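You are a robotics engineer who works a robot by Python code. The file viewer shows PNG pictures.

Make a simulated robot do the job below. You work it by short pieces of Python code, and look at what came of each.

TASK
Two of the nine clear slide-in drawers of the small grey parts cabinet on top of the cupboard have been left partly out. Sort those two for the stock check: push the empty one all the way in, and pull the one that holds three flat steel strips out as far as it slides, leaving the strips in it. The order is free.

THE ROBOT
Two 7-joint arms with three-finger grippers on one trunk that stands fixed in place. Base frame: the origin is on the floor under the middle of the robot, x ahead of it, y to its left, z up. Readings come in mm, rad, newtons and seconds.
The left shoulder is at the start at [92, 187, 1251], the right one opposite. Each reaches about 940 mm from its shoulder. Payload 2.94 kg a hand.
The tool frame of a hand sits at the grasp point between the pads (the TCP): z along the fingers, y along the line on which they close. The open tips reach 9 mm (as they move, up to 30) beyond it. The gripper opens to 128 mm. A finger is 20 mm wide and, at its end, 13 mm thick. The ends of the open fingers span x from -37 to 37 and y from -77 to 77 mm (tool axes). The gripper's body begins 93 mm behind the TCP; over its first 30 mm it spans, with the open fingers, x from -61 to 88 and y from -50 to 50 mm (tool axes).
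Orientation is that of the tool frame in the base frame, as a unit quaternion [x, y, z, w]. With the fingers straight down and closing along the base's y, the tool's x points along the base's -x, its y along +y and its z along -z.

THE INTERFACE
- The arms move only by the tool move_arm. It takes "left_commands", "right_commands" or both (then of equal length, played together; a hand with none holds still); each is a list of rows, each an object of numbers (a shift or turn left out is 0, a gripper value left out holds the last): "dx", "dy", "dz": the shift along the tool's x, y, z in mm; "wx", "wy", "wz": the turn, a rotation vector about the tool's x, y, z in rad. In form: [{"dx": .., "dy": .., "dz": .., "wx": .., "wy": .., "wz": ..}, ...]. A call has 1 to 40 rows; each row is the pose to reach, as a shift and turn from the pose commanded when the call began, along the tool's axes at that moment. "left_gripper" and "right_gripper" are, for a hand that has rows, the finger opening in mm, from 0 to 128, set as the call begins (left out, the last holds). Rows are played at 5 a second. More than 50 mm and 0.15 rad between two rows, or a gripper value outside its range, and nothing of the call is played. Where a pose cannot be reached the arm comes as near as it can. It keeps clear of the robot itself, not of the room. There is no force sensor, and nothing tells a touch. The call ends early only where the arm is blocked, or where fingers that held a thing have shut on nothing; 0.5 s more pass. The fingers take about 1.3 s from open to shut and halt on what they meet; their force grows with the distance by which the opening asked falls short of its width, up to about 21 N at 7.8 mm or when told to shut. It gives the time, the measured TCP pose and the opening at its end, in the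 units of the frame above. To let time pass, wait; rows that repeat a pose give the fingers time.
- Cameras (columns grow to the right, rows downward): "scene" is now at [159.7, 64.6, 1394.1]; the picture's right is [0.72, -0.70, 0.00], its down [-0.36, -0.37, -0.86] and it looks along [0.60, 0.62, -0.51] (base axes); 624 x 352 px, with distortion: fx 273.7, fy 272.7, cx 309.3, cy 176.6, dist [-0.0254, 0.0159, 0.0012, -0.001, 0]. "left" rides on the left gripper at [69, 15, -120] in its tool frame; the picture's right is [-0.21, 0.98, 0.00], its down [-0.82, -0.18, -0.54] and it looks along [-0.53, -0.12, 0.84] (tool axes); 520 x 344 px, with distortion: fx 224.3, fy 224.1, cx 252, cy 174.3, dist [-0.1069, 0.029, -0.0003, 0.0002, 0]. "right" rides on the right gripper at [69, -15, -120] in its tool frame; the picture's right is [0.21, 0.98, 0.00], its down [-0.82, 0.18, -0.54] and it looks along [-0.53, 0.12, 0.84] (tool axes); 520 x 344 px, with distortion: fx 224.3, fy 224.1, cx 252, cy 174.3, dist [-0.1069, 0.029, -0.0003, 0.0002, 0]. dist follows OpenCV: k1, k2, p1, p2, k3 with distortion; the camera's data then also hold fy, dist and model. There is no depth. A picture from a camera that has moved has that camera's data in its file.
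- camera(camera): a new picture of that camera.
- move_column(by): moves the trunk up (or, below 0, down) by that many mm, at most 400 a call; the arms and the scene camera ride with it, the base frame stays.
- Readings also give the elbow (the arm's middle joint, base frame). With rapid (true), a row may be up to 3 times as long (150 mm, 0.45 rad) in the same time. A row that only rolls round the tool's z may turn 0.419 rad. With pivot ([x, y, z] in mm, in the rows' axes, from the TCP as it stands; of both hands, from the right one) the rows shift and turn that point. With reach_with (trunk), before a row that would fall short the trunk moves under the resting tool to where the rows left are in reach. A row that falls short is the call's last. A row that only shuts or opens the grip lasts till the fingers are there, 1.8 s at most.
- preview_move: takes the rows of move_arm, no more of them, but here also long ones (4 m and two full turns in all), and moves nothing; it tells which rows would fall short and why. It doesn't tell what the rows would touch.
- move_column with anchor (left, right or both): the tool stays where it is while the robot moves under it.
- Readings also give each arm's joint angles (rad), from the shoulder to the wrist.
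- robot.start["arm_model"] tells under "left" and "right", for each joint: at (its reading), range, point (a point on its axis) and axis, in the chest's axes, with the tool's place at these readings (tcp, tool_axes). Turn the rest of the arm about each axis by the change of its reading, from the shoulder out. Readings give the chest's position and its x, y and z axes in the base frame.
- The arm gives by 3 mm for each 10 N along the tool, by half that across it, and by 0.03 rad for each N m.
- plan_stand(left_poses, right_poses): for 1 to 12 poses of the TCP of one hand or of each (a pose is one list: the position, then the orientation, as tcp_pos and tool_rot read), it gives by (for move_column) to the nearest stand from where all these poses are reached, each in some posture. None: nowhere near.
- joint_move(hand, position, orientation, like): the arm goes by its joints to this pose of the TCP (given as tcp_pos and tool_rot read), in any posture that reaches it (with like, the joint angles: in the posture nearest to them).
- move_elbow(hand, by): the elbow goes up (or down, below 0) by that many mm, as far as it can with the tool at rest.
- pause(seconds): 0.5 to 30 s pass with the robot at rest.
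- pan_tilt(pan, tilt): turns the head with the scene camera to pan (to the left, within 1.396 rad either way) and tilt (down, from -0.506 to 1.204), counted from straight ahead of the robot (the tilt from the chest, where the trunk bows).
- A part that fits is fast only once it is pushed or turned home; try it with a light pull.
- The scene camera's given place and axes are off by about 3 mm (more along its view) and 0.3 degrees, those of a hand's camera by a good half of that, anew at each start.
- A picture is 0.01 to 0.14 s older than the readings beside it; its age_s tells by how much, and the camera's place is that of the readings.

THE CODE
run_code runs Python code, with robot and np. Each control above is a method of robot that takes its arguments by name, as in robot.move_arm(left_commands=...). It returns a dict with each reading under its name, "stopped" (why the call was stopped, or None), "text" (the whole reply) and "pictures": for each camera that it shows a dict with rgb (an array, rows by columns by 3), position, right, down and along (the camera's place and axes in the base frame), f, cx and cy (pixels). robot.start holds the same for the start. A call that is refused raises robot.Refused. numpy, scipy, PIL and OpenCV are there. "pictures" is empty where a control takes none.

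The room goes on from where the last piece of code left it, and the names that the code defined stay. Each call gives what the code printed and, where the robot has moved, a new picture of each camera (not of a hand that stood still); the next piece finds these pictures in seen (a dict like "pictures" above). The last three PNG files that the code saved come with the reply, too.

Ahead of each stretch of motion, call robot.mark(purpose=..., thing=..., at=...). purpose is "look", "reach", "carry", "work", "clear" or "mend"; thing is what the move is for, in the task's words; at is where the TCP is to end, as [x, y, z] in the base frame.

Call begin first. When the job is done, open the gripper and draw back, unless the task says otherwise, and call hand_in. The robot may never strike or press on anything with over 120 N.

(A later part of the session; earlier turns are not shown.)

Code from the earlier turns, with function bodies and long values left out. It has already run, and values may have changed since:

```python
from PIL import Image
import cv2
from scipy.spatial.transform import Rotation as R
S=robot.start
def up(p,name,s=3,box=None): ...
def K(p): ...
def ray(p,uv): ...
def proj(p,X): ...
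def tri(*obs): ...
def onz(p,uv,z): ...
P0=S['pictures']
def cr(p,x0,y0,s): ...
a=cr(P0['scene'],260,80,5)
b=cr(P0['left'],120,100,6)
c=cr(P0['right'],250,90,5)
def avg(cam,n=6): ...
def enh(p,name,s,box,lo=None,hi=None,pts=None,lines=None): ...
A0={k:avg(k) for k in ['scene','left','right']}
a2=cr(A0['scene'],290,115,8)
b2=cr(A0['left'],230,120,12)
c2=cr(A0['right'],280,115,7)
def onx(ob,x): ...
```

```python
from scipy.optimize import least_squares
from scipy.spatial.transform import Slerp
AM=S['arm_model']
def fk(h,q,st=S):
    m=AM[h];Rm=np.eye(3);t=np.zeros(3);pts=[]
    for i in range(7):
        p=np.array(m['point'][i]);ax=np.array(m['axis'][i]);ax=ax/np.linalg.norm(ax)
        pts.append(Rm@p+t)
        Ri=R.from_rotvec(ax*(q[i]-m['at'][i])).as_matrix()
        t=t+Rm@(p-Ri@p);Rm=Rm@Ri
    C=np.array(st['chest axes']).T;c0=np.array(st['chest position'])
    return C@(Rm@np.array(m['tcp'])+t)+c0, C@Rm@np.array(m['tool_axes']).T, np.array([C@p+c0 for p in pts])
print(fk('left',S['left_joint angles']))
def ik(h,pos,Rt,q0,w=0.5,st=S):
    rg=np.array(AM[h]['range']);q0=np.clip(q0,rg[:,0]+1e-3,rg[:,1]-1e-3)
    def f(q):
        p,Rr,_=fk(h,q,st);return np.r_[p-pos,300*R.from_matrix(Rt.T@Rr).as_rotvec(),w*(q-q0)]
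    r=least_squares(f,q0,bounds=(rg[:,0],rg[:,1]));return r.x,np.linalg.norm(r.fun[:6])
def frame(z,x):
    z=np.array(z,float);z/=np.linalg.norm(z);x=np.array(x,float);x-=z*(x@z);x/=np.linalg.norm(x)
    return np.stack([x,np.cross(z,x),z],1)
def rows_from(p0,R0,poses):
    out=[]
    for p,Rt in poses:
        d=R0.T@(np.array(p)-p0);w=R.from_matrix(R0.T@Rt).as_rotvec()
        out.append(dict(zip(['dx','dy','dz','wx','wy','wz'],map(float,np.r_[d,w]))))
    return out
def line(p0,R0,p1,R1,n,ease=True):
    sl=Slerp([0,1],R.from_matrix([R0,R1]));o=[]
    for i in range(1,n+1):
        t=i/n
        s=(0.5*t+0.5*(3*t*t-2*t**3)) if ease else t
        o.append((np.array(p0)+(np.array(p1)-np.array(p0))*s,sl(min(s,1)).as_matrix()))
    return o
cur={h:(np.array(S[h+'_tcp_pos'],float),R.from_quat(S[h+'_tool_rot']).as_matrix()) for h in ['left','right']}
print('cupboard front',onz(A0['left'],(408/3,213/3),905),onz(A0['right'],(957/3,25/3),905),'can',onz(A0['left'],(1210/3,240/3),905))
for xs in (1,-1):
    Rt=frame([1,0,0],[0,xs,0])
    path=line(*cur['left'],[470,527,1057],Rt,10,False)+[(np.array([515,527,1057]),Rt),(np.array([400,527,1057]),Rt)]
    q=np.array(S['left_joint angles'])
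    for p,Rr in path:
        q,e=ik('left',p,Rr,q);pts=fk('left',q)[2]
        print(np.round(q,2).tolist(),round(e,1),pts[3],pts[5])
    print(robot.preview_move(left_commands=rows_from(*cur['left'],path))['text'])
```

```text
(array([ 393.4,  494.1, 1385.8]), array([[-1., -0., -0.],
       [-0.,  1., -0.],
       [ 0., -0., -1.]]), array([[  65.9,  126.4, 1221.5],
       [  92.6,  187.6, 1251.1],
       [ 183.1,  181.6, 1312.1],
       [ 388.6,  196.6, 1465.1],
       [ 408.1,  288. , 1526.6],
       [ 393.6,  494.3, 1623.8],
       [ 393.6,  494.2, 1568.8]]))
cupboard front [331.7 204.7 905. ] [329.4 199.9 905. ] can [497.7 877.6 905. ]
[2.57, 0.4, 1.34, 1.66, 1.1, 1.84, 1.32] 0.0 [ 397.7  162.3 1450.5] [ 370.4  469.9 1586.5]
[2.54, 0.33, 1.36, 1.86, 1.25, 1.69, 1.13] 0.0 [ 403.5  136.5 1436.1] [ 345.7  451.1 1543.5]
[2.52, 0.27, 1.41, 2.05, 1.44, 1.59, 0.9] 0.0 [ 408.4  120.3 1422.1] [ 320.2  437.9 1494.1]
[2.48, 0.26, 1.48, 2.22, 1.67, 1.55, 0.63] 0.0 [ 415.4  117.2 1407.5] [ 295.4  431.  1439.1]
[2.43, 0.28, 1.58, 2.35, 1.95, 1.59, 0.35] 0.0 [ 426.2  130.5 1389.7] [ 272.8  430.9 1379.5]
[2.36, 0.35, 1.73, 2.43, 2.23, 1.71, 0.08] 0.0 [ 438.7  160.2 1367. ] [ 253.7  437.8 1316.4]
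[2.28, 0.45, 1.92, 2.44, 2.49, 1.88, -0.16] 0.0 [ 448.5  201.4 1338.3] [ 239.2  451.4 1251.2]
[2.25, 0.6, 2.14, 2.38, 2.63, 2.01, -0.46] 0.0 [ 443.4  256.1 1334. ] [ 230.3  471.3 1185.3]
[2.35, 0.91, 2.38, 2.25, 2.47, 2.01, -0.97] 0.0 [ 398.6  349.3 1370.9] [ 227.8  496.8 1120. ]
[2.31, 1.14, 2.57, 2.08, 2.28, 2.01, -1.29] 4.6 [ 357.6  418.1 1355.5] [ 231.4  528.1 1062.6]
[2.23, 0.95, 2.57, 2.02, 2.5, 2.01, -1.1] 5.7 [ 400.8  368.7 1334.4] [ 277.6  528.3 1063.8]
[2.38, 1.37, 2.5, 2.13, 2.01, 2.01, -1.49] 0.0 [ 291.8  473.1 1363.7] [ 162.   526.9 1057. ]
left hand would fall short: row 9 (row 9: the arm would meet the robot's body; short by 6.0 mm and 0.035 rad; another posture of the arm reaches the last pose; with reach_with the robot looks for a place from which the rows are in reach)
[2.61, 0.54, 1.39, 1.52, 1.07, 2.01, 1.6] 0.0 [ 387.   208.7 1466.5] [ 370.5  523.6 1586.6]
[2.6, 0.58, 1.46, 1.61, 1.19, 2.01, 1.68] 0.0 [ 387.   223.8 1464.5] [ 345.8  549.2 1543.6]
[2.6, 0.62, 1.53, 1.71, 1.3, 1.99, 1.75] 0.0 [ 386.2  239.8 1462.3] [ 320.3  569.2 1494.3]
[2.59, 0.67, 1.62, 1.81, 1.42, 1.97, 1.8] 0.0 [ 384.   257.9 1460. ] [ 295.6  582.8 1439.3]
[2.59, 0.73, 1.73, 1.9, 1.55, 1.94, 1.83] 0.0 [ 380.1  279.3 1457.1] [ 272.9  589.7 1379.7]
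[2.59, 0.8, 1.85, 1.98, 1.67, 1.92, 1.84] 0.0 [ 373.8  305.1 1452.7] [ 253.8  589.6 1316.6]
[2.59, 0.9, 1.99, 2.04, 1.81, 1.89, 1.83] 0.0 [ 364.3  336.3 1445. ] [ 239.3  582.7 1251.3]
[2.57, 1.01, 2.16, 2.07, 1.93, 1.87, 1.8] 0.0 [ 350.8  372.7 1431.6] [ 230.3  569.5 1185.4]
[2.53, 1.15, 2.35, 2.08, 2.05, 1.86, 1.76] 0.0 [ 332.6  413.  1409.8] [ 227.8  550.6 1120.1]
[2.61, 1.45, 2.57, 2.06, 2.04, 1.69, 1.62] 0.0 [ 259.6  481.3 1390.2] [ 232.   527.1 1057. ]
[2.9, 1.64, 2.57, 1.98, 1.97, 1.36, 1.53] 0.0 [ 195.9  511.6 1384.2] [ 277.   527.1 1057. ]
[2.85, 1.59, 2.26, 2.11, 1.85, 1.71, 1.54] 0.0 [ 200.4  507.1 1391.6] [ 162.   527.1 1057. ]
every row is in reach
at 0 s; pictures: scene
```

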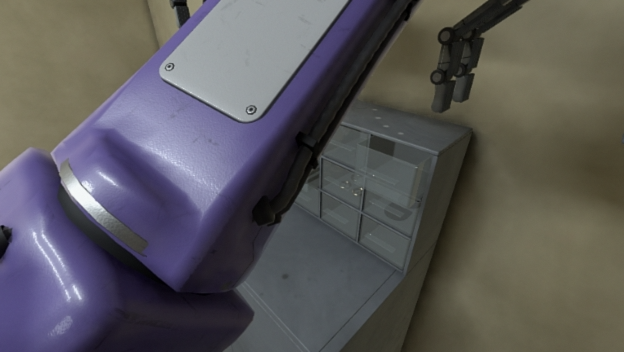

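```python
rng=np.random.default_rng(0)
def family(h,pos,Rt,n=60):
    rg=np.array(AM[h]['range']);out=[]
    for _ in range(n):
        q,e=ik(h,np.array(pos,float),Rt,rng.uniform(rg[:,0],rg[:,1]),w=0.05)
        if e<0.5 and all(np.linalg.norm(q-o)>0.35 for o in out): out.append(q)
    out.sort(key=lambda q:(np.sign(q[5]),q[0]))
    for q in out: print(np.round(q,2).tolist(),fk(h,q)[2][3],'margin',round(np.min(np.minimum(q-rg[:,0],rg[:,1]-q)),2))
    return out
for xs in (1,-1):
    print('left',xs);family('left',[515,527,1057],frame([1,0,0],[0,xs,0]))
for pitch,yaw in ((30,0),(45,0),(30,20),(45,20)):
    Rt=R.from_euler('z',yaw,degrees=True).as_matrix()@frame([np.cos(np.radians(pitch)),0,-np.sin(np.radians(pitch))],[0,0,-1])
    path=line(*cur['right'],[480,272,1190],Rt,8,False)+[(np.array([562,272,1190]),Rt)]
    q=np.array(S['right_joint angles'])
    for p,Rr in path:
        q,e=ik('right',p,Rr,q);pts=fk('right',q)[2]
    print(pitch,yaw,np.round(q,2).tolist(),round(e,1),pts[3],pts[5])
    print(robot.preview_move(right_commands=rows_from(*cur['right'],path))['text'])
```

```text
left 1
[-1.15, 1.71, 0.73, 1.97, -1.28, -0.91, 1.36] [  63.4  552.9 1316.9] margin 0.0
[-0.26, 0.98, 0.55, 2.02, -0.7, -0.03, 0.24] [ -59.6  509.1 1073.4] margin 0.5
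[-0.24, 0.96, 0.55, 2.02, -0.0, -0.02, -0.47] [ -59.6  506.2 1067.6] margin 0.5
[-0.23, 0.94, 0.56, 2.02, 0.72, -0.03, -1.2] [ -59.6  503.1 1061.5] margin 0.49
[-0.13, 0.8, 0.62, 2.02, 1.39, -0.2, -1.98] [ -53.4  474.4 1012.6] margin 0.49
[0.28, 0.38, 0.94, 2.04, 1.31, -0.82, -2.25] [ 42.6 351.7 889. ] margin 0.47
[0.5, 0.24, 1.13, 2.05, 1.22, -1.11, -2.36] [116.8 296.5 869.6] margin 0.46
[0.63, 2.07, -1.24, 2.05, -1.22, -1.14, 1.46] [ 126.8  532.5 1359.1] margin 0.46
[1.42, 2.08, -1.97, 2.05, -1.31, -1.02, 1.41] [  94.7  541.7 1340.5] margin 0.46
[1.46, 0.23, 1.99, 2.05, 0.65, -2.01, -2.98] [ 396.4  212.9 1025.8] margin 0.0
[1.87, 2.13, -2.35, 2.04, -1.37, -0.92, 1.39] [  69.4  545.4 1322.3] margin 0.22
[2.18, 2.22, -2.57, 2.02, -1.43, -0.8, 1.36] [  39.3  546.5 1295.7] margin 0.0
[-0.25, 0.96, 0.55, 2.02, 2.86, 0.02, 2.95] [ -59.6  507.2 1069.6] margin 0.0
[-0.24, 0.95, 0.56, 2.02, -2.62, 0.03, 2.14] [ -59.6  504.2 1063.7] margin 0.24
[-0.21, 0.92, 0.57, 2.02, -2.01, 0.06, 1.51] [ -59.2  498.3 1052.6] margin 0.49
[-0.13, 2.19, -0.63, 2.02, 2.04, 1.32, -1.6] [ 180.   508.2 1379.6] margin 0.38
[0.31, 0.36, 0.96, 2.04, -1.85, 0.87, 0.87] [ 52.7 343.2 884.4] margin 0.47
[0.56, 2.07, -1.18, 2.05, 1.93, 1.15, -1.68] [ 129.7  531.4 1360.5] margin 0.46
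[0.75, 0.15, 1.36, 2.05, -2.02, 1.38, 0.66] [199.5 251.3 878.5] margin 0.46
[0.95, 0.12, 1.53, 2.06, -2.12, 1.57, 0.56] [260.6 227.4 902.5] margin 0.44
[1.45, 0.23, 1.99, 2.05, -2.49, 2.01, 0.16] [ 396.3  212.9 1025.7] margin 0.0
[1.51, 2.08, -2.04, 2.05, 1.82, 1.01, -1.73] [  90.7  542.4 1337.9] margin 0.46
[2.9, 1.64, 2.57, 1.98, 1.97, 1.36, -1.61] [ 195.8  511.6 1384.1] margin 0.0
left -1
[-0.65, 2.57, -0.47, 2.0, -0.84, -1.7, -1.34] [ 300.3  426.5 1378.3] margin 0.0
[-0.54, 1.34, 0.46, 2.0, -1.39, -0.46, -1.96] [ -26.4  553.2 1202.4] margin 0.51
[-0.25, 0.97, 0.55, 2.02, -0.6, -0.03, -3.0] [ -59.6  508.6 1072.3] margin 0.0
[-0.25, 0.97, 0.55, 2.02, -0.33, -0.02, 3.0] [ -59.6  507.4 1069.9] margin 0.0
[-0.24, 0.96, 0.56, 2.02, -0.01, -0.02, 2.68] [ -59.6  506.3 1067.7] margin 0.32
[-0.24, 0.95, 0.56, 2.02, 0.53, -0.03, 2.13] [ -59.6  504.2 1063.7] margin 0.5
[-0.21, 0.92, 0.57, 2.02, 1.14, -0.06, 1.5] [ -59.2  498.2 1052.4] margin 0.49
[-0.15, 0.84, 0.61, 2.02, 1.38, -0.16, 1.2] [ -55.7  481.4 1023.6] margin 0.49
[0.29, 0.37, 0.94, 2.04, 1.31, -0.83, 0.88] [ 45.1 349.7 887.8] margin 0.47
[0.73, 0.15, 1.33, 2.05, 1.13, -1.35, 0.67] [191.3 255.2 876.4] margin 0.46
[0.95, 0.12, 1.54, 2.06, 1.02, -1.57, 0.55] [261.7 227.2 903.1] margin 0.43
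[1.43, 2.08, -1.97, 2.05, -1.31, -1.02, -1.73] [  94.2  541.7 1340.3] margin 0.46
[1.46, 0.23, 1.99, 2.05, 0.65, -2.01, 0.16] [ 396.4  213.  1025.8] margin 0.0
[1.78, 2.11, -2.27, 2.04, -1.35, -0.95, -1.75] [  75.8  544.7 1327.3] margin 0.29
[2.18, 2.22, -2.57, 2.02, -1.43, -0.8, -1.78] [  39.2  546.5 1295.7] margin 0.0
[-0.46, 1.25, 0.47, 2.01, 1.73, 0.35, 1.13] [ -40.4  545.8 1170.1] margin 0.51
[-0.28, 1.01, 0.54, 2.02, 1.96, 0.06, 0.74] [ -59.1  514.5 1084.7] margin 0.5
[-0.26, 0.98, 0.55, 2.02, 2.37, 0.03, 0.31] [ -59.5  509.6 1074.3] margin 0.49
[-0.25, 0.96, 0.55, 2.02, 2.86, 0.02, -0.19] [ -59.6  507.3 1069.7] margin 0.0
[-0.24, 0.95, 0.56, 2.02, -2.73, 0.03, -0.89] [ -59.6  504.8 1064.8] margin 0.13
[-0.23, 0.94, 0.56, 2.02, -2.43, 0.03, -1.2] [ -59.6  503.3 1061.9] margin 0.44
[-0.11, 2.18, -0.64, 2.03, 2.03, 1.31, 1.54] [ 177.8  509.4 1379. ] margin 0.38
[0.23, 0.41, 0.9, 2.04, -1.82, 0.76, -2.23] [ 29.  364.1 896.5] margin 0.47
[0.41, 2.09, -1.05, 2.05, 1.95, 1.18, 1.47] [ 137.2  528.5 1364.1] margin 0.47
[0.63, 0.19, 1.24, 2.05, -1.97, 1.24, -2.42] [157.8 272.4 870.6] margin 0.46
[0.68, 2.07, -1.29, 2.05, 1.92, 1.13, 1.45] [ 124.5  533.4 1357.9] margin 0.46
[1.5, 2.08, -2.03, 2.05, 1.83, 1.01, 1.41] [  91.1  542.3 1338.2] margin 0.46
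30 0 [2.46, 0.24, -1.51, 1.61, -2.17, 1.65, -1.23] 0.0 [ 407.4  -53.6 1381.3] [ 355.9  272.  1309. ]
right hand would fall short: row 1, 2, 3, 4, 5, 6, 7, 8, 9 (row 1: the arm would meet the other arm; short by 9.0 mm and 0.052 rad; another posture of the arm reaches the last pose; with reach_with the robot looks for a place from which the rows are in reach)
45 0 [2.43, 0.27, -1.39, 1.48, -1.97, 1.61, -1.41] 0.0 [ 414.2  -64.4 1375.3] [ 393.7  272.  1358.3]
right hand would fall short: row 1, 2, 3, 4, 5, 6, 7, 8, 9 (row 1: the arm would meet the other arm; short by 7.0 mm and 0.017 rad; another posture of the arm reaches the last pose; with reach_with the robot looks for a place from which the rows are in reach)
30 20 [2.33, 0.42, -1.42, 1.82, -2.35, 1.45, -1.45] 0.0 [ 438.4 -125.4 1355. ] [ 368.3  201.5 1309. ]
right hand would fall short: row 1, 2, 3, 4, 5, 6, 7, 8, 9 (row 1: the arm would meet the other arm; short by 7.0 mm and 0.035 rad; another posture of the arm reaches the last pose; with reach_with the robot looks for a place from which the rows are in reach)
45 20 [2.31, 0.41, -1.3, 1.66, -2.05, 1.45, -1.68] 0.0 [ 438.3 -121.2 1352.5] [ 403.9  214.4 1358.3]
right hand would fall short: row 1, 2, 3, 4, 5, 6, 7, 8, 9 (row 1: the arm would meet the other arm; short by 4.0 mm and 0.017 rad; another posture of the arm reaches the last pose; with reach_with the robot looks for a place from which the rows are in reach)
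at 0 s; pictures: scene
```

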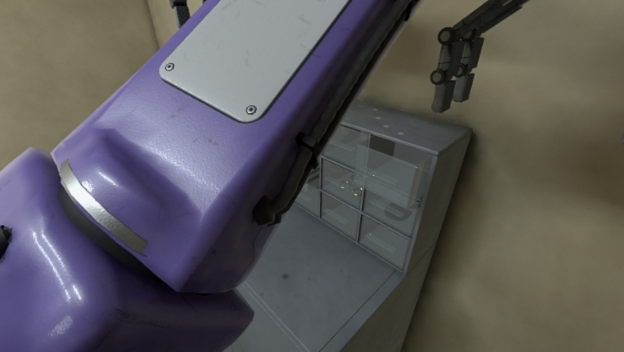

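```python
RL=frame([1,0,0],[0,-1,0])
path=line(*cur['left'],[470,527,1057],RL,19)
ext=[(np.array([x,527,1057.]),RL) for x in (485,500,510,520,500,480,460,440,420,400,380)]
pv=robot.preview_move(left_commands=rows_from(*cur['left'],path+ext))['text'];print(pv)
def go(h,path,grip=None,**kw):
    global last
    args={h+'_commands':rows_from(*cur[h],path)}
    if grip is not None: args[h+'_gripper']=grip
    r=robot.move_arm(**args,**kw);last=r
    cur[h]=(np.array(path[-1][0],float),path[-1][1])
    Rm=R.from_quat(r[h+'_tool_rot']).as_matrix()
    print('t',r['time'],'stopped',r['stopped'],'tcp',r[h+'_tcp_pos'],'err',np.array(r[h+'_tcp_pos'])-cur[h][0],'rot err mrad',1000*R.from_matrix(Rm@cur[h][1].T).as_rotvec(),'grip',r[h+'_grip_width'])
    print(' q',np.round(r[h+'_joint angles'],3).tolist(),'elbow',r[h+'_elbow'])
    return r
if 'every row' in pv:
    robot.mark(purpose='reach',thing='tab of the drawer with three flat steel strips',at=[470,527,1057])
    r=go('left',path,30)
    print(r['text'])
```

```text
every row is in reach
t 3.4 stopped stopped in row 15 (left hand): the arm was blocked (arm near the robot's body); the commanded pose is now the measured one tcp [449.4, 516.8, 1143.7] err [-20.6 -10.2  86.7] rot err mrad [ 323.1  319.  -327.1] grip 29.3
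 q [2.663, 0.97, 2.053, 2.046, 1.803, 1.805, 1.801] elbow [341.2, 351.4, 1458.7]
time: 3.4
left_tcp_pos: [449.4, 516.8, 1143.7]
left_tool_rot: [-0.399, 0.72, -0.403, 0.401]
left_grip_width: 29.3
left_joint angles: [2.663, 0.97, 2.053, 2.046, 1.803, 1.805, 1.801]
left_elbow: [341.2, 351.4, 1458.7]
right_tcp_pos: [477.8, 95.3, 1318.7]
right_tool_rot: [0.0, 1.0, 0.001, 0.0]
right_grip_width: 127.9
right_joint angles: [2.379, 0.635, -0.991, 1.435, -1.187, 2.011, -1.655]
right_elbow: [423.1, -198.7, 1401.9]
left joints allow a turn about the tool's z of: [0.0, -1.222]
trunk travel left (down, up): [-437.0, 110.0]
chest position: [48.3, -0.7, 1229.6]
chest axes: [[0.9016, 0.0004, -0.4326], [0.0, 1.0, 0.0009], [0.4326, -0.0008, 0.9016]]
head pan, tilt: [0.799, 0.539]
stopped in row 15 (left hand): the arm was blocked (arm near the robot's body); the commanded pose is now the measured one
at 3 s; pictures: scene, left
```

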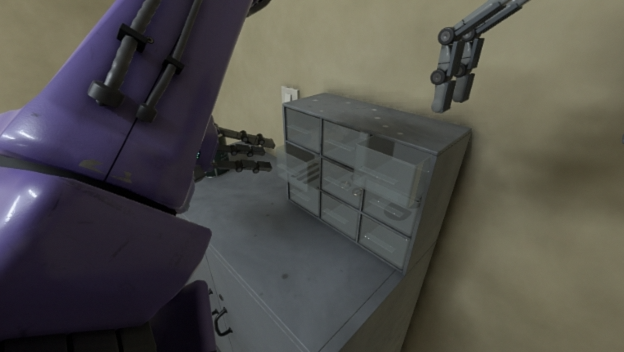

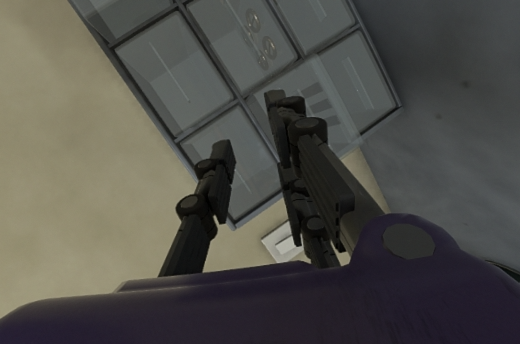

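```python
def sync(h,r): cur[h]=(np.array(r[h+'_tcp_pos'],float),R.from_quat(r[h+'_tool_rot']).as_matrix())
sync('left',r)
S1=r
def pvw(h,path):
    t=robot.preview_move(**{h+'_commands':rows_from(*cur[h],path)});return t['text']
path=line(*cur['left'],[470,527,1057],RL,7)
print(pvw('left',path+ext))
t=robot.preview_move(left_commands=rows_from(*cur['left'],path));print({k:v for k,v in t.items() if k!='pictures'})
for w in (0.1,0.3,-0.3): print(w,robot.preview_move(left_commands=[{'wz':w}])['text'])
print(fk('left',r['left_joint angles'],r))
A1={k:avg(k) for k in ['scene','left']}
enh(A1['scene'],'a.png',8,(200,90,360,240),30,140)
enh(A1['left'],'b.png',4,(70,0,420,270),20,130)
enh(A1['scene'],'c.png',2,(0,0,624,352),0,160)
```

```text
every row is in reach
{'stopped': None, 'text': 'every row is in reach', 'every row is in reach': ''}
0.1 every row is in reach
0.3 every row is in reach
-0.3 every row is in reach
(array([ 450.5,  516.6, 1144.3]), array([[-0.4, -0.3,  0.9],
       [-0.9,  0.4, -0.3],
       [-0.3, -0.9, -0.4]]), array([[  66.3,  124.9, 1221.1],
       [  92.2,  185.9, 1251.8],
       [ 167.8,  228.1, 1318.4],
       [ 342.4,  354. , 1458.3],
       [ 321.1,  441.5, 1391.7],
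       [ 236.8,  578.1, 1229.1],
       [ 286.2,  563.8, 1209.5]]))
at 3 s; pictures: scene, a.png, b.png, c.png
```

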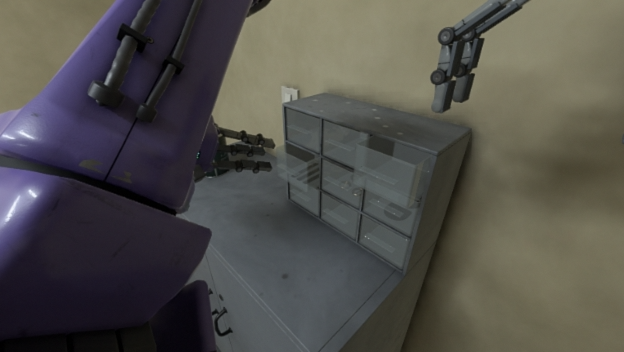

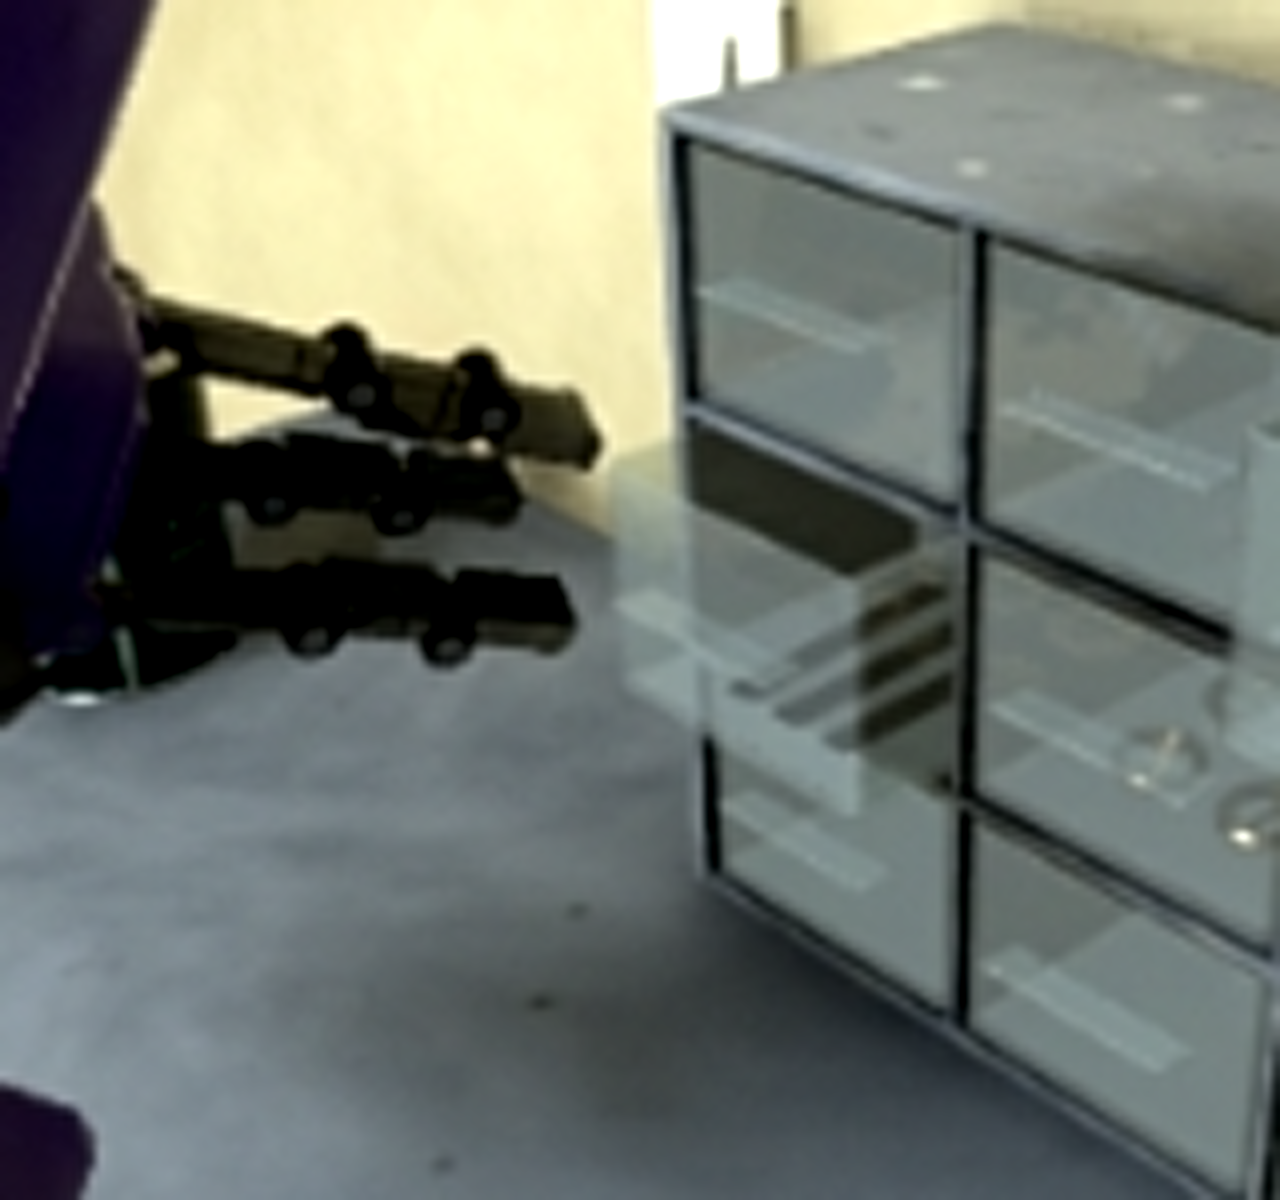

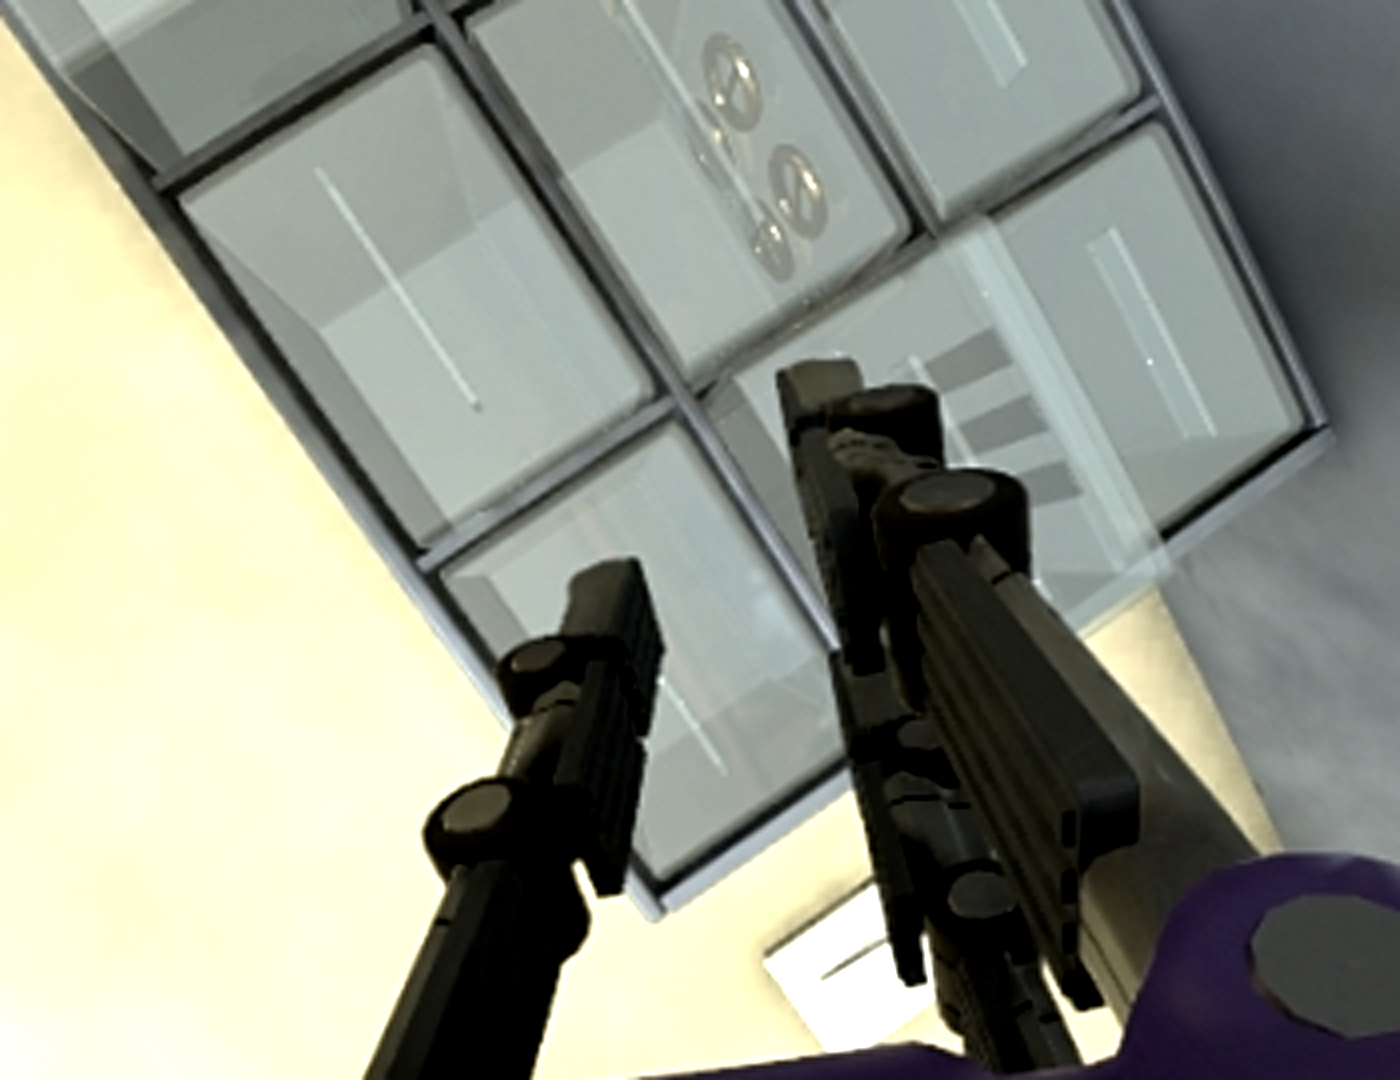

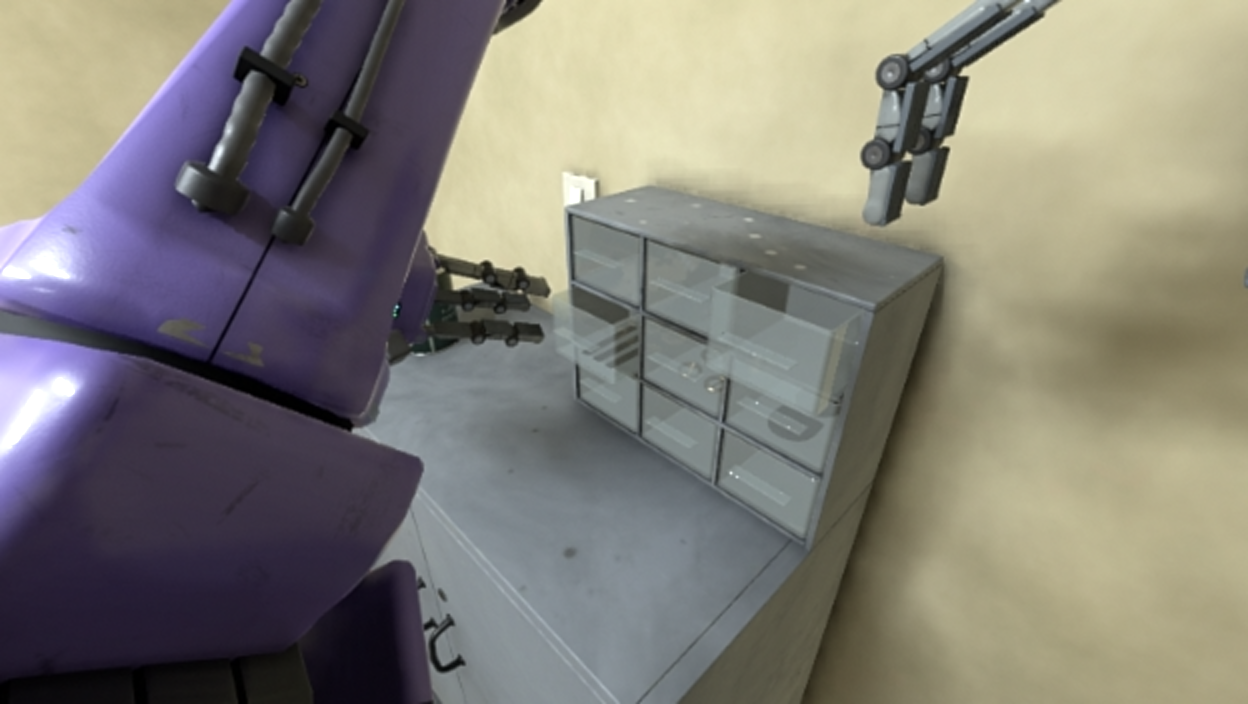

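```python
qL=R.from_matrix(RL).as_quat().tolist()
print(robot.plan_stand(left_poses=[[x,527,1057]+qL for x in (400,450,520)]))
from scipy.optimize import minimize
def best(h,pos,Rt,q0,st):
    rg=np.array(AM[h]['range'])
    q0,_=ik(h,np.array(pos,float),Rt,np.array(q0),st=st)
    def eq(v):
        p,Rr,_=fk(h,v[:7],st);return np.r_[(p-pos)/300,R.from_matrix(Rt.T@Rr).as_rotvec()]
    s=minimize(lambda v:-v[7],np.r_[q0,0],constraints=[dict(type='eq',fun=eq),dict(type='ineq',fun=lambda v:np.r_[v[:7]-rg[:,0]-v[7],rg[:,1]-v[:7]-v[7]])],method='SLSQP')
    return np.round(s.x,2).tolist()
for dz in (0,40,80,120,160):
    for x in (410,470,517):
        print(dz,x,best('left',np.array([x,527,1057+dz]),RL,r['left_joint angles'],r))
a3=cr(A1['scene'],200,90,8);b3=cr(A1['left'],70,0,4)
print('crossTL',tri(b2(338,695),b3(681,396),a3(962,525)))
print('crossBL',tri(b2(322,442),b3(935,235),a3(957,797)))
print('TFL',tri(b2(1250,908),b3(658,918),a3(666,115)))
print('BFL',tri(b3(1335,432),a3(700,878)))
print('topmid tab outer L',tri(b(745,533),b3(478,408),a3(998,412)))
print('topmid tab outer R',tri(b(520,572),b3(318,168),a3(1208,490)))
print('strip tab outer R',tri(b2(415,290),b3(913,357),c2(1075,310)))
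print('strip BFR',tri(b3(983,212),a3(857,817)))
print('strip BFL',tri(b3(1175,575),a3(625,688)))
Rn=cur['left'][1]
for n,o in dict(single=(b3(637,559),a3(595,466)),dbl=(b3(779,373),a3(574,622))).items():
    X,e=tri(*o);print(n,Rn.T@(X-cur['left'][0]),e)
```

```text
{'stopped': None, 'text': 'by: 0.0', 'by': 0.0, 'pictures': {}}
0 410 [2.75, 1.55, 2.35, 2.1, 1.89, 1.74, 1.56, 0.22]
0 470 [2.85, 1.58, 2.45, 2.04, 1.94, 1.53, 1.56, 0.11]
0 517 [2.94, 1.66, 2.54, 1.97, 1.96, 1.34, 1.52, 0.02]
40 410 [2.78, 1.41, 2.24, 2.16, 1.94, 1.82, 1.65, 0.18]
40 470 [2.79, 1.38, 2.39, 2.11, 2.04, 1.68, 1.68, 0.18]
40 517 [2.88, 1.44, 2.48, 2.03, 2.06, 1.49, 1.65, 0.09]
80 410 [2.83, 1.29, 2.13, 2.21, 1.96, 1.87, 1.75, 0.13]
80 470 [2.76, 1.2, 2.3, 2.15, 2.12, 1.8, 1.82, 0.21]
80 517 [2.8, 1.21, 2.4, 2.09, 2.17, 1.65, 1.83, 0.17]
120 410 [2.87, 1.18, 2.04, 2.25, 1.99, 1.91, 1.85, 0.09]
120 470 [2.8, 1.09, 2.19, 2.19, 2.15, 1.84, 1.94, 0.17]
120 517 [2.74, 1.02, 2.29, 2.12, 2.26, 1.78, 2.01, 0.23]
160 410 [2.9, 1.07, 1.95, 2.27, 2.0, 1.94, 1.97, 0.07]
160 470 [2.83, 0.98, 2.1, 2.21, 2.17, 1.87, 2.06, 0.14]
160 517 [2.76, 0.91, 2.19, 2.14, 2.29, 1.8, 2.14, 0.2]
crossTL (array([ 585.8,  465. , 1103. ]), [1.5, 1.7, 1.5])
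crossBL (array([ 585.1,  464.2, 1007.5]), [2.0, 1.4, 0.8])
TFL (array([ 587.7,  597.5, 1199.4]), [1.0, 1.2, 1.6])
BFL (array([579.8, 592.3, 912.5]), [0.5, 0.5])
topmid tab outer L (array([ 571.4,  438.8, 1153.7]), [1.3, 0.7, 0.8])
topmid tab outer R (array([ 570.2,  364. , 1154.8]), [2.3, 1.9, 1.6])
strip tab outer R (array([ 532.2,  491. , 1056.3]), [1.4, 1.6, 1.3])
strip BFR (array([ 545.9,  470.7, 1014.1]), [1.3, 1.3])
strip BFL (array([ 547.3,  587. , 1011.9]), [0.2, 0.2])
single [  8.4 -17.4  27.7] [1.7, 1.7]
dbl [36.1 13.8 24.8] [1.3, 1.3]
at 3 s; pictures: scene
```

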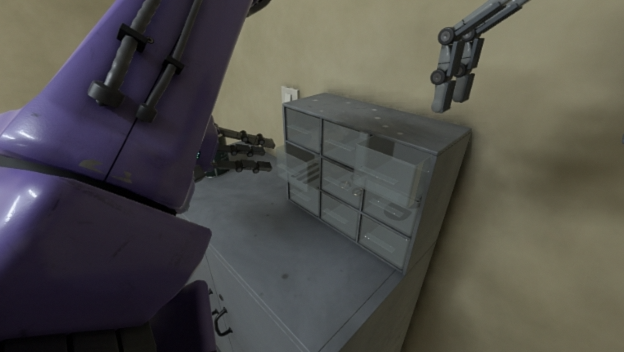

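```python
for n,ob,xx in (('single',b3(637,559),10),('single far',b3(665,645),-10),('dbl',b3(779,373),37)):
    o,d=ray(*ob);o=Rn.T@(o-cur['left'][0]);d=Rn.T@d;print(n,o+d*(xx-o[0])/d[0])
robot.mark(purpose='reach',thing='tab of the drawer with three flat steel strips',at=[485,528,1056])
r=go('left',line(*cur['left'],[485,528,1056],RL,10))
print(r['text'])
```

```text
single [ 10.  -16.   27.2]
single far [-10.  -16.3  30.8]
dbl [37.  14.8 24.8]
t 5.9 stopped None tcp [486.4, 529.5, 1056.1] err [1.4 1.5 0.1] rot err mrad [-0.  2.  6.] grip 29.3
 q [2.749, 1.541, 2.555, 2.025, 2.0, 1.545, 1.58] elbow [224.3, 495.9, 1391.7]
time: 5.9
left_tcp_pos: [486.4, 529.5, 1056.1]
left_tool_rot: [0.502, -0.499, 0.498, -0.501]
left_grip_width: 29.3
left_joint angles: [2.749, 1.541, 2.555, 2.025, 2.0, 1.545, 1.58]
left_elbow: [224.3, 495.9, 1391.7]
right_tcp_pos: [479.7, 96.9, 1317.0]
right_tool_rot: [0.0, 1.0, 0.0, 0.0]
right_grip_width: 127.9
right_joint angles: [2.379, 0.635, -0.991, 1.436, -1.187, 2.009, -1.655]
right_elbow: [423.1, -198.7, 1401.9]
left joints allow a turn about the tool's z of: [4.538, -1.396]
trunk travel left (down, up): [-437.0, 110.0]
chest position: [47.3, 0.0, 1230.2]
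chest axes: [[0.9014, 0.0, -0.4329], [0.0, 1.0, -0.0001], [0.4329, 0.0001, 0.9014]]
head pan, tilt: [0.799, 0.539]
at 6 s; pictures: scene, left
```

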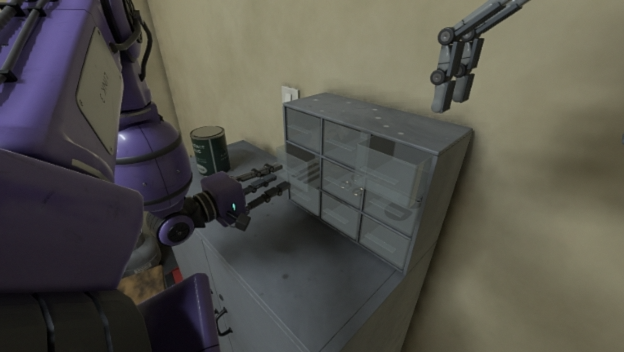

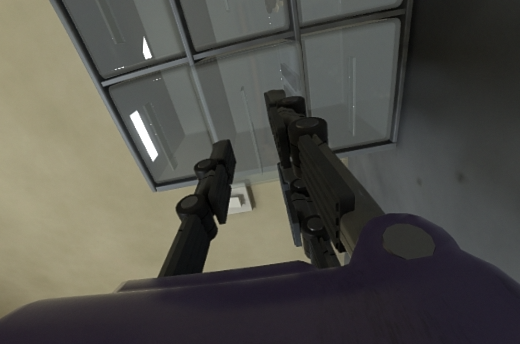

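```python
A2={k:avg(k) for k in ['scene','left']}
def boxl(x0,x1,y0,y1,z0,z1):
    L=[]
    for y in (y0,y1):
        for z in (z0,z1): L.append(([x0,y,z],[x1,y,z]))
    for x in (x0,x1):
        for z in (z0,z1): L.append(([x,y0,z],[x,y1,z]))
        for y in (y0,y1): L.append(([x,y,z0],[x,y,z1]))
    return L
def dpts(xf,yc=528,zc=1056): return [[xf-14,yc-37,zc],[xf-14,yc+37,zc],[xf,yc-37,zc],[xf,yc+37,zc]]+[[xf,yc+a_,zc+b_] for a_ in (-58,58) for b_ in (-44,41)]
enh(A2['left'],'b.png',6,(170,20,340,220),25,110,pts=dpts(546.5))
enh(A2['scene'],'a.png',10,(230,125,340,225),25,130,pts=dpts(546.5))
print(A2['left']['position'])
```

```text
[ 366.3  459.5 1040.9]
at 6 s; pictures: b.png, a.png
```

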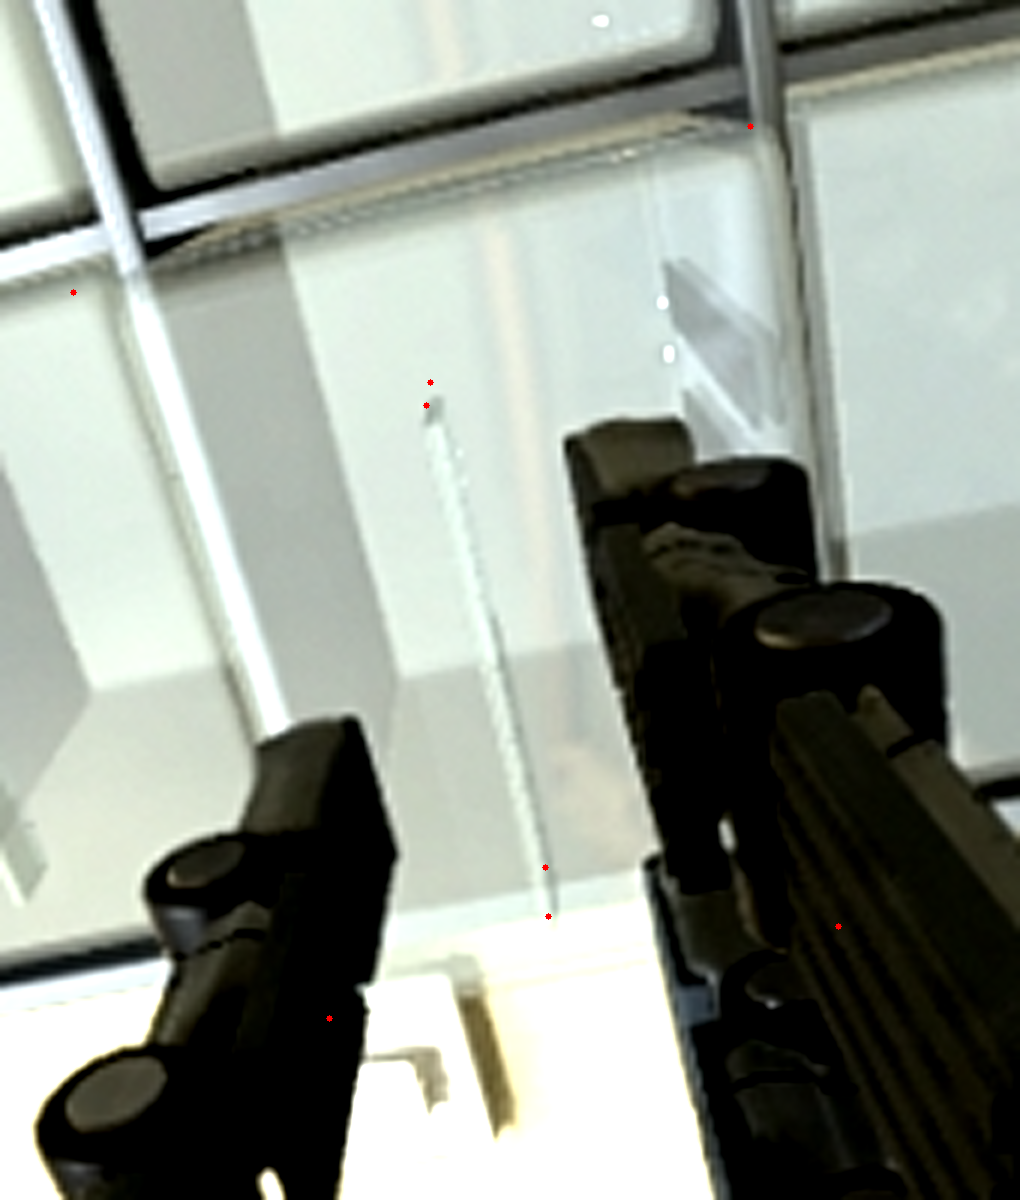

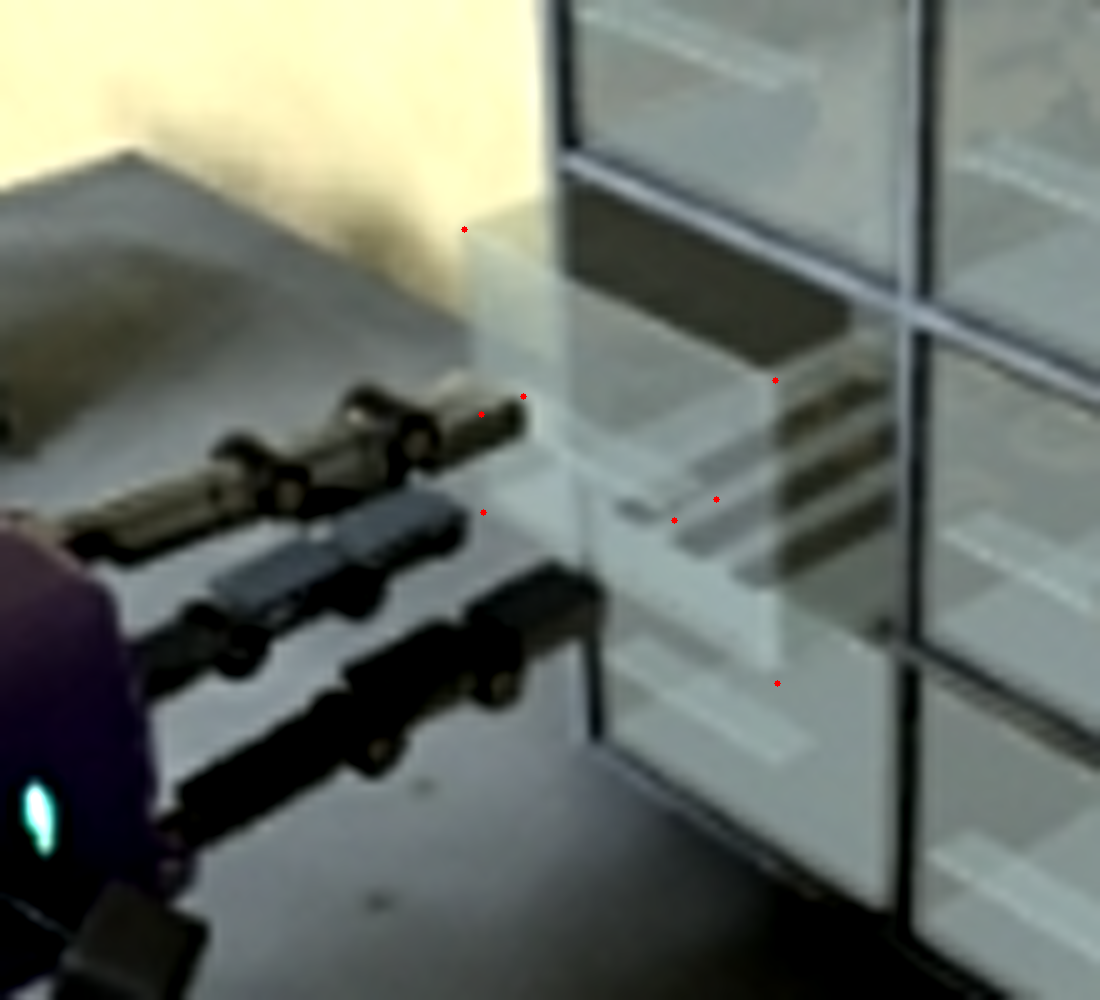

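```python
path=line(*cur['left'],[516,528.5,1055.5],RL,4)
pv=pvw('left',path+[(np.array([x,528.5,1055.5]),RL) for x in range(506,399,-10)]);print(pv)
if 'every row' in pv:
    robot.mark(purpose='reach',thing='tab of the drawer with three flat steel strips',at=[516,528.5,1055.5])
    r=go('left',path)
    if r['stopped'] is None and np.linalg.norm(np.array(r['left_tcp_pos'])-cur['left'][0])<3.5:
        r=go('left',[cur['left']],0)
    A3={k:avg(k) for k in ['scene','left']}
    enh(A3['left'],'b.png',5,(140,20,360,260),15,120,pts=dpts(546.5))
    enh(A3['scene'],'a.png',10,(230,125,340,225),25,130,pts=dpts(546.5))
```

```text
every row is in reach
t 7.0 stopped None tcp [515.6, 529.2, 1055.5] err [-0.4  0.7  0. ] rot err mrad [2. 4. 6.] grip 29.3
 q [2.911, 1.653, 2.567, 1.969, 1.967, 1.344, 1.525] elbow [190.3, 512.3, 1382.2]
t 7.8 stopped None tcp [515.8, 529.1, 1055.8] err [-0.2  0.6  0.3] rot err mrad [0. 4. 4.] grip 3.2
 q [2.911, 1.651, 2.567, 1.97, 1.969, 1.344, 1.527] elbow [193.1, 512.6, 1382.3]
at 8 s; pictures: scene, left, b.png, a.png
```

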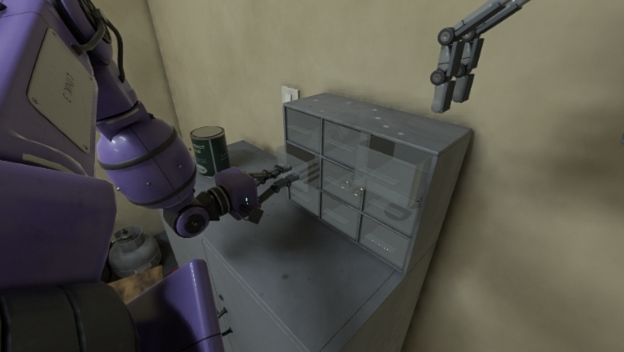

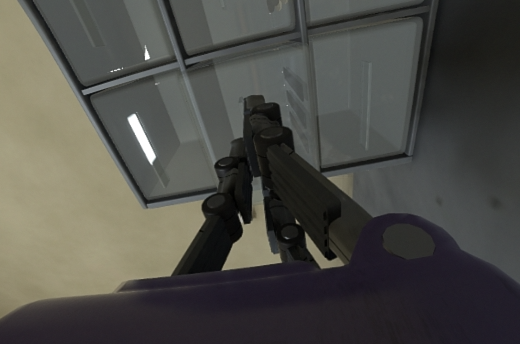

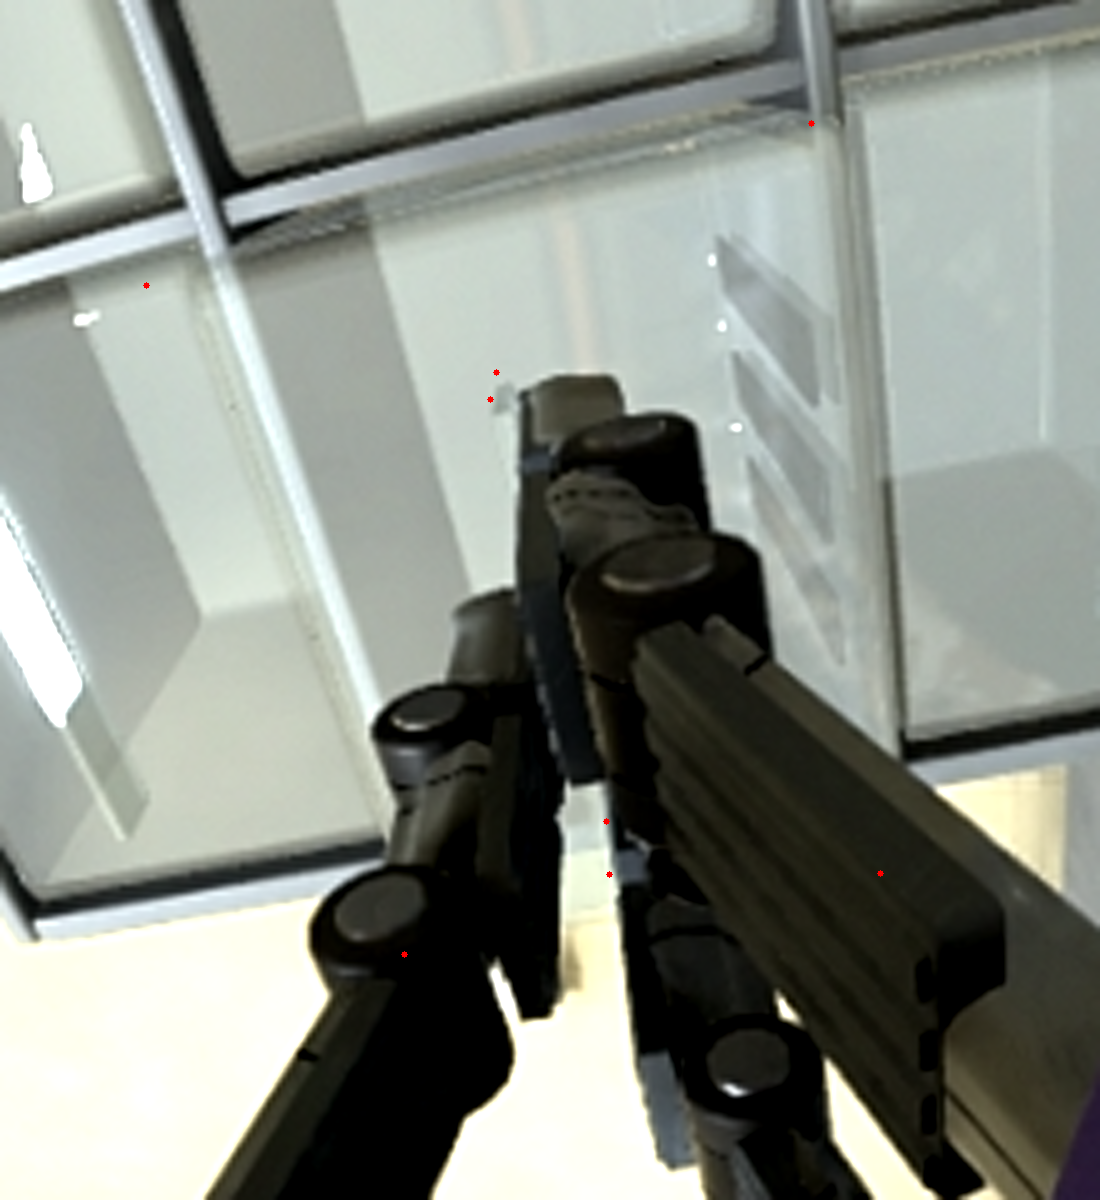

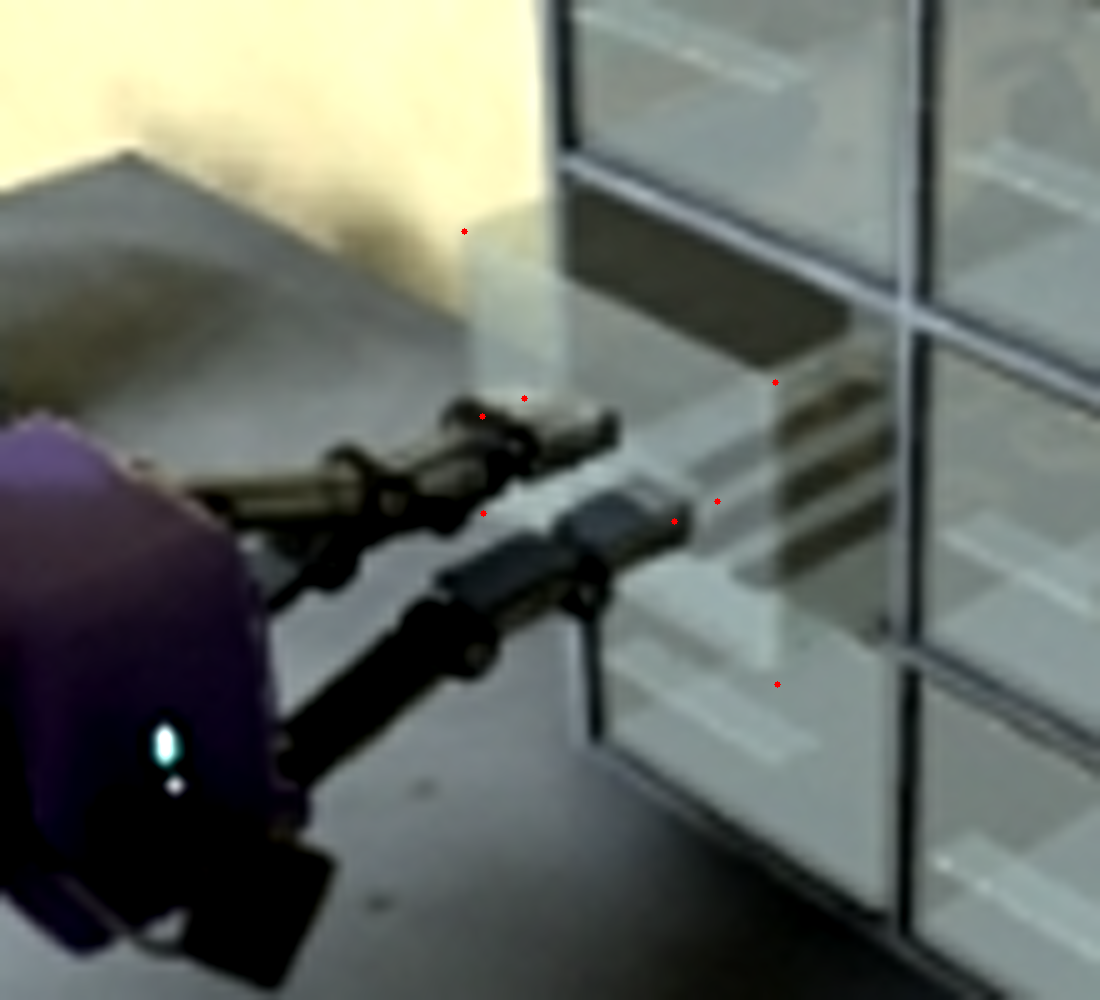

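```python
robot.mark(purpose='work',thing='drawer with three flat steel strips',at=[471,528.5,1055.5])
r=go('left',line(*cur['left'],[471,528.5,1055.5],RL,7))
def look():
    A={k:avg(k) for k in ['scene','left']}
    xf=last['left_tcp_pos'][0]+30.7
    enh(A['left'],'b.png',5,(140,20,360,260),15,120,pts=dpts(xf))
    enh(A['scene'],'a.png',9,(210,120,340,235),25,130,pts=dpts(xf))
    return A
A4=look()
```

```text
t 9.5 stopped None tcp [470.4, 529.3, 1054.9] err [-0.6  0.8 -0.6] rot err mrad [0. 4. 4.] grip 3.2
 q [2.911, 1.611, 2.424, 2.035, 1.936, 1.492, 1.543] elbow [194.2, 506.5, 1392.6]
at 10 s; pictures: scene, left, b.png, a.png
```

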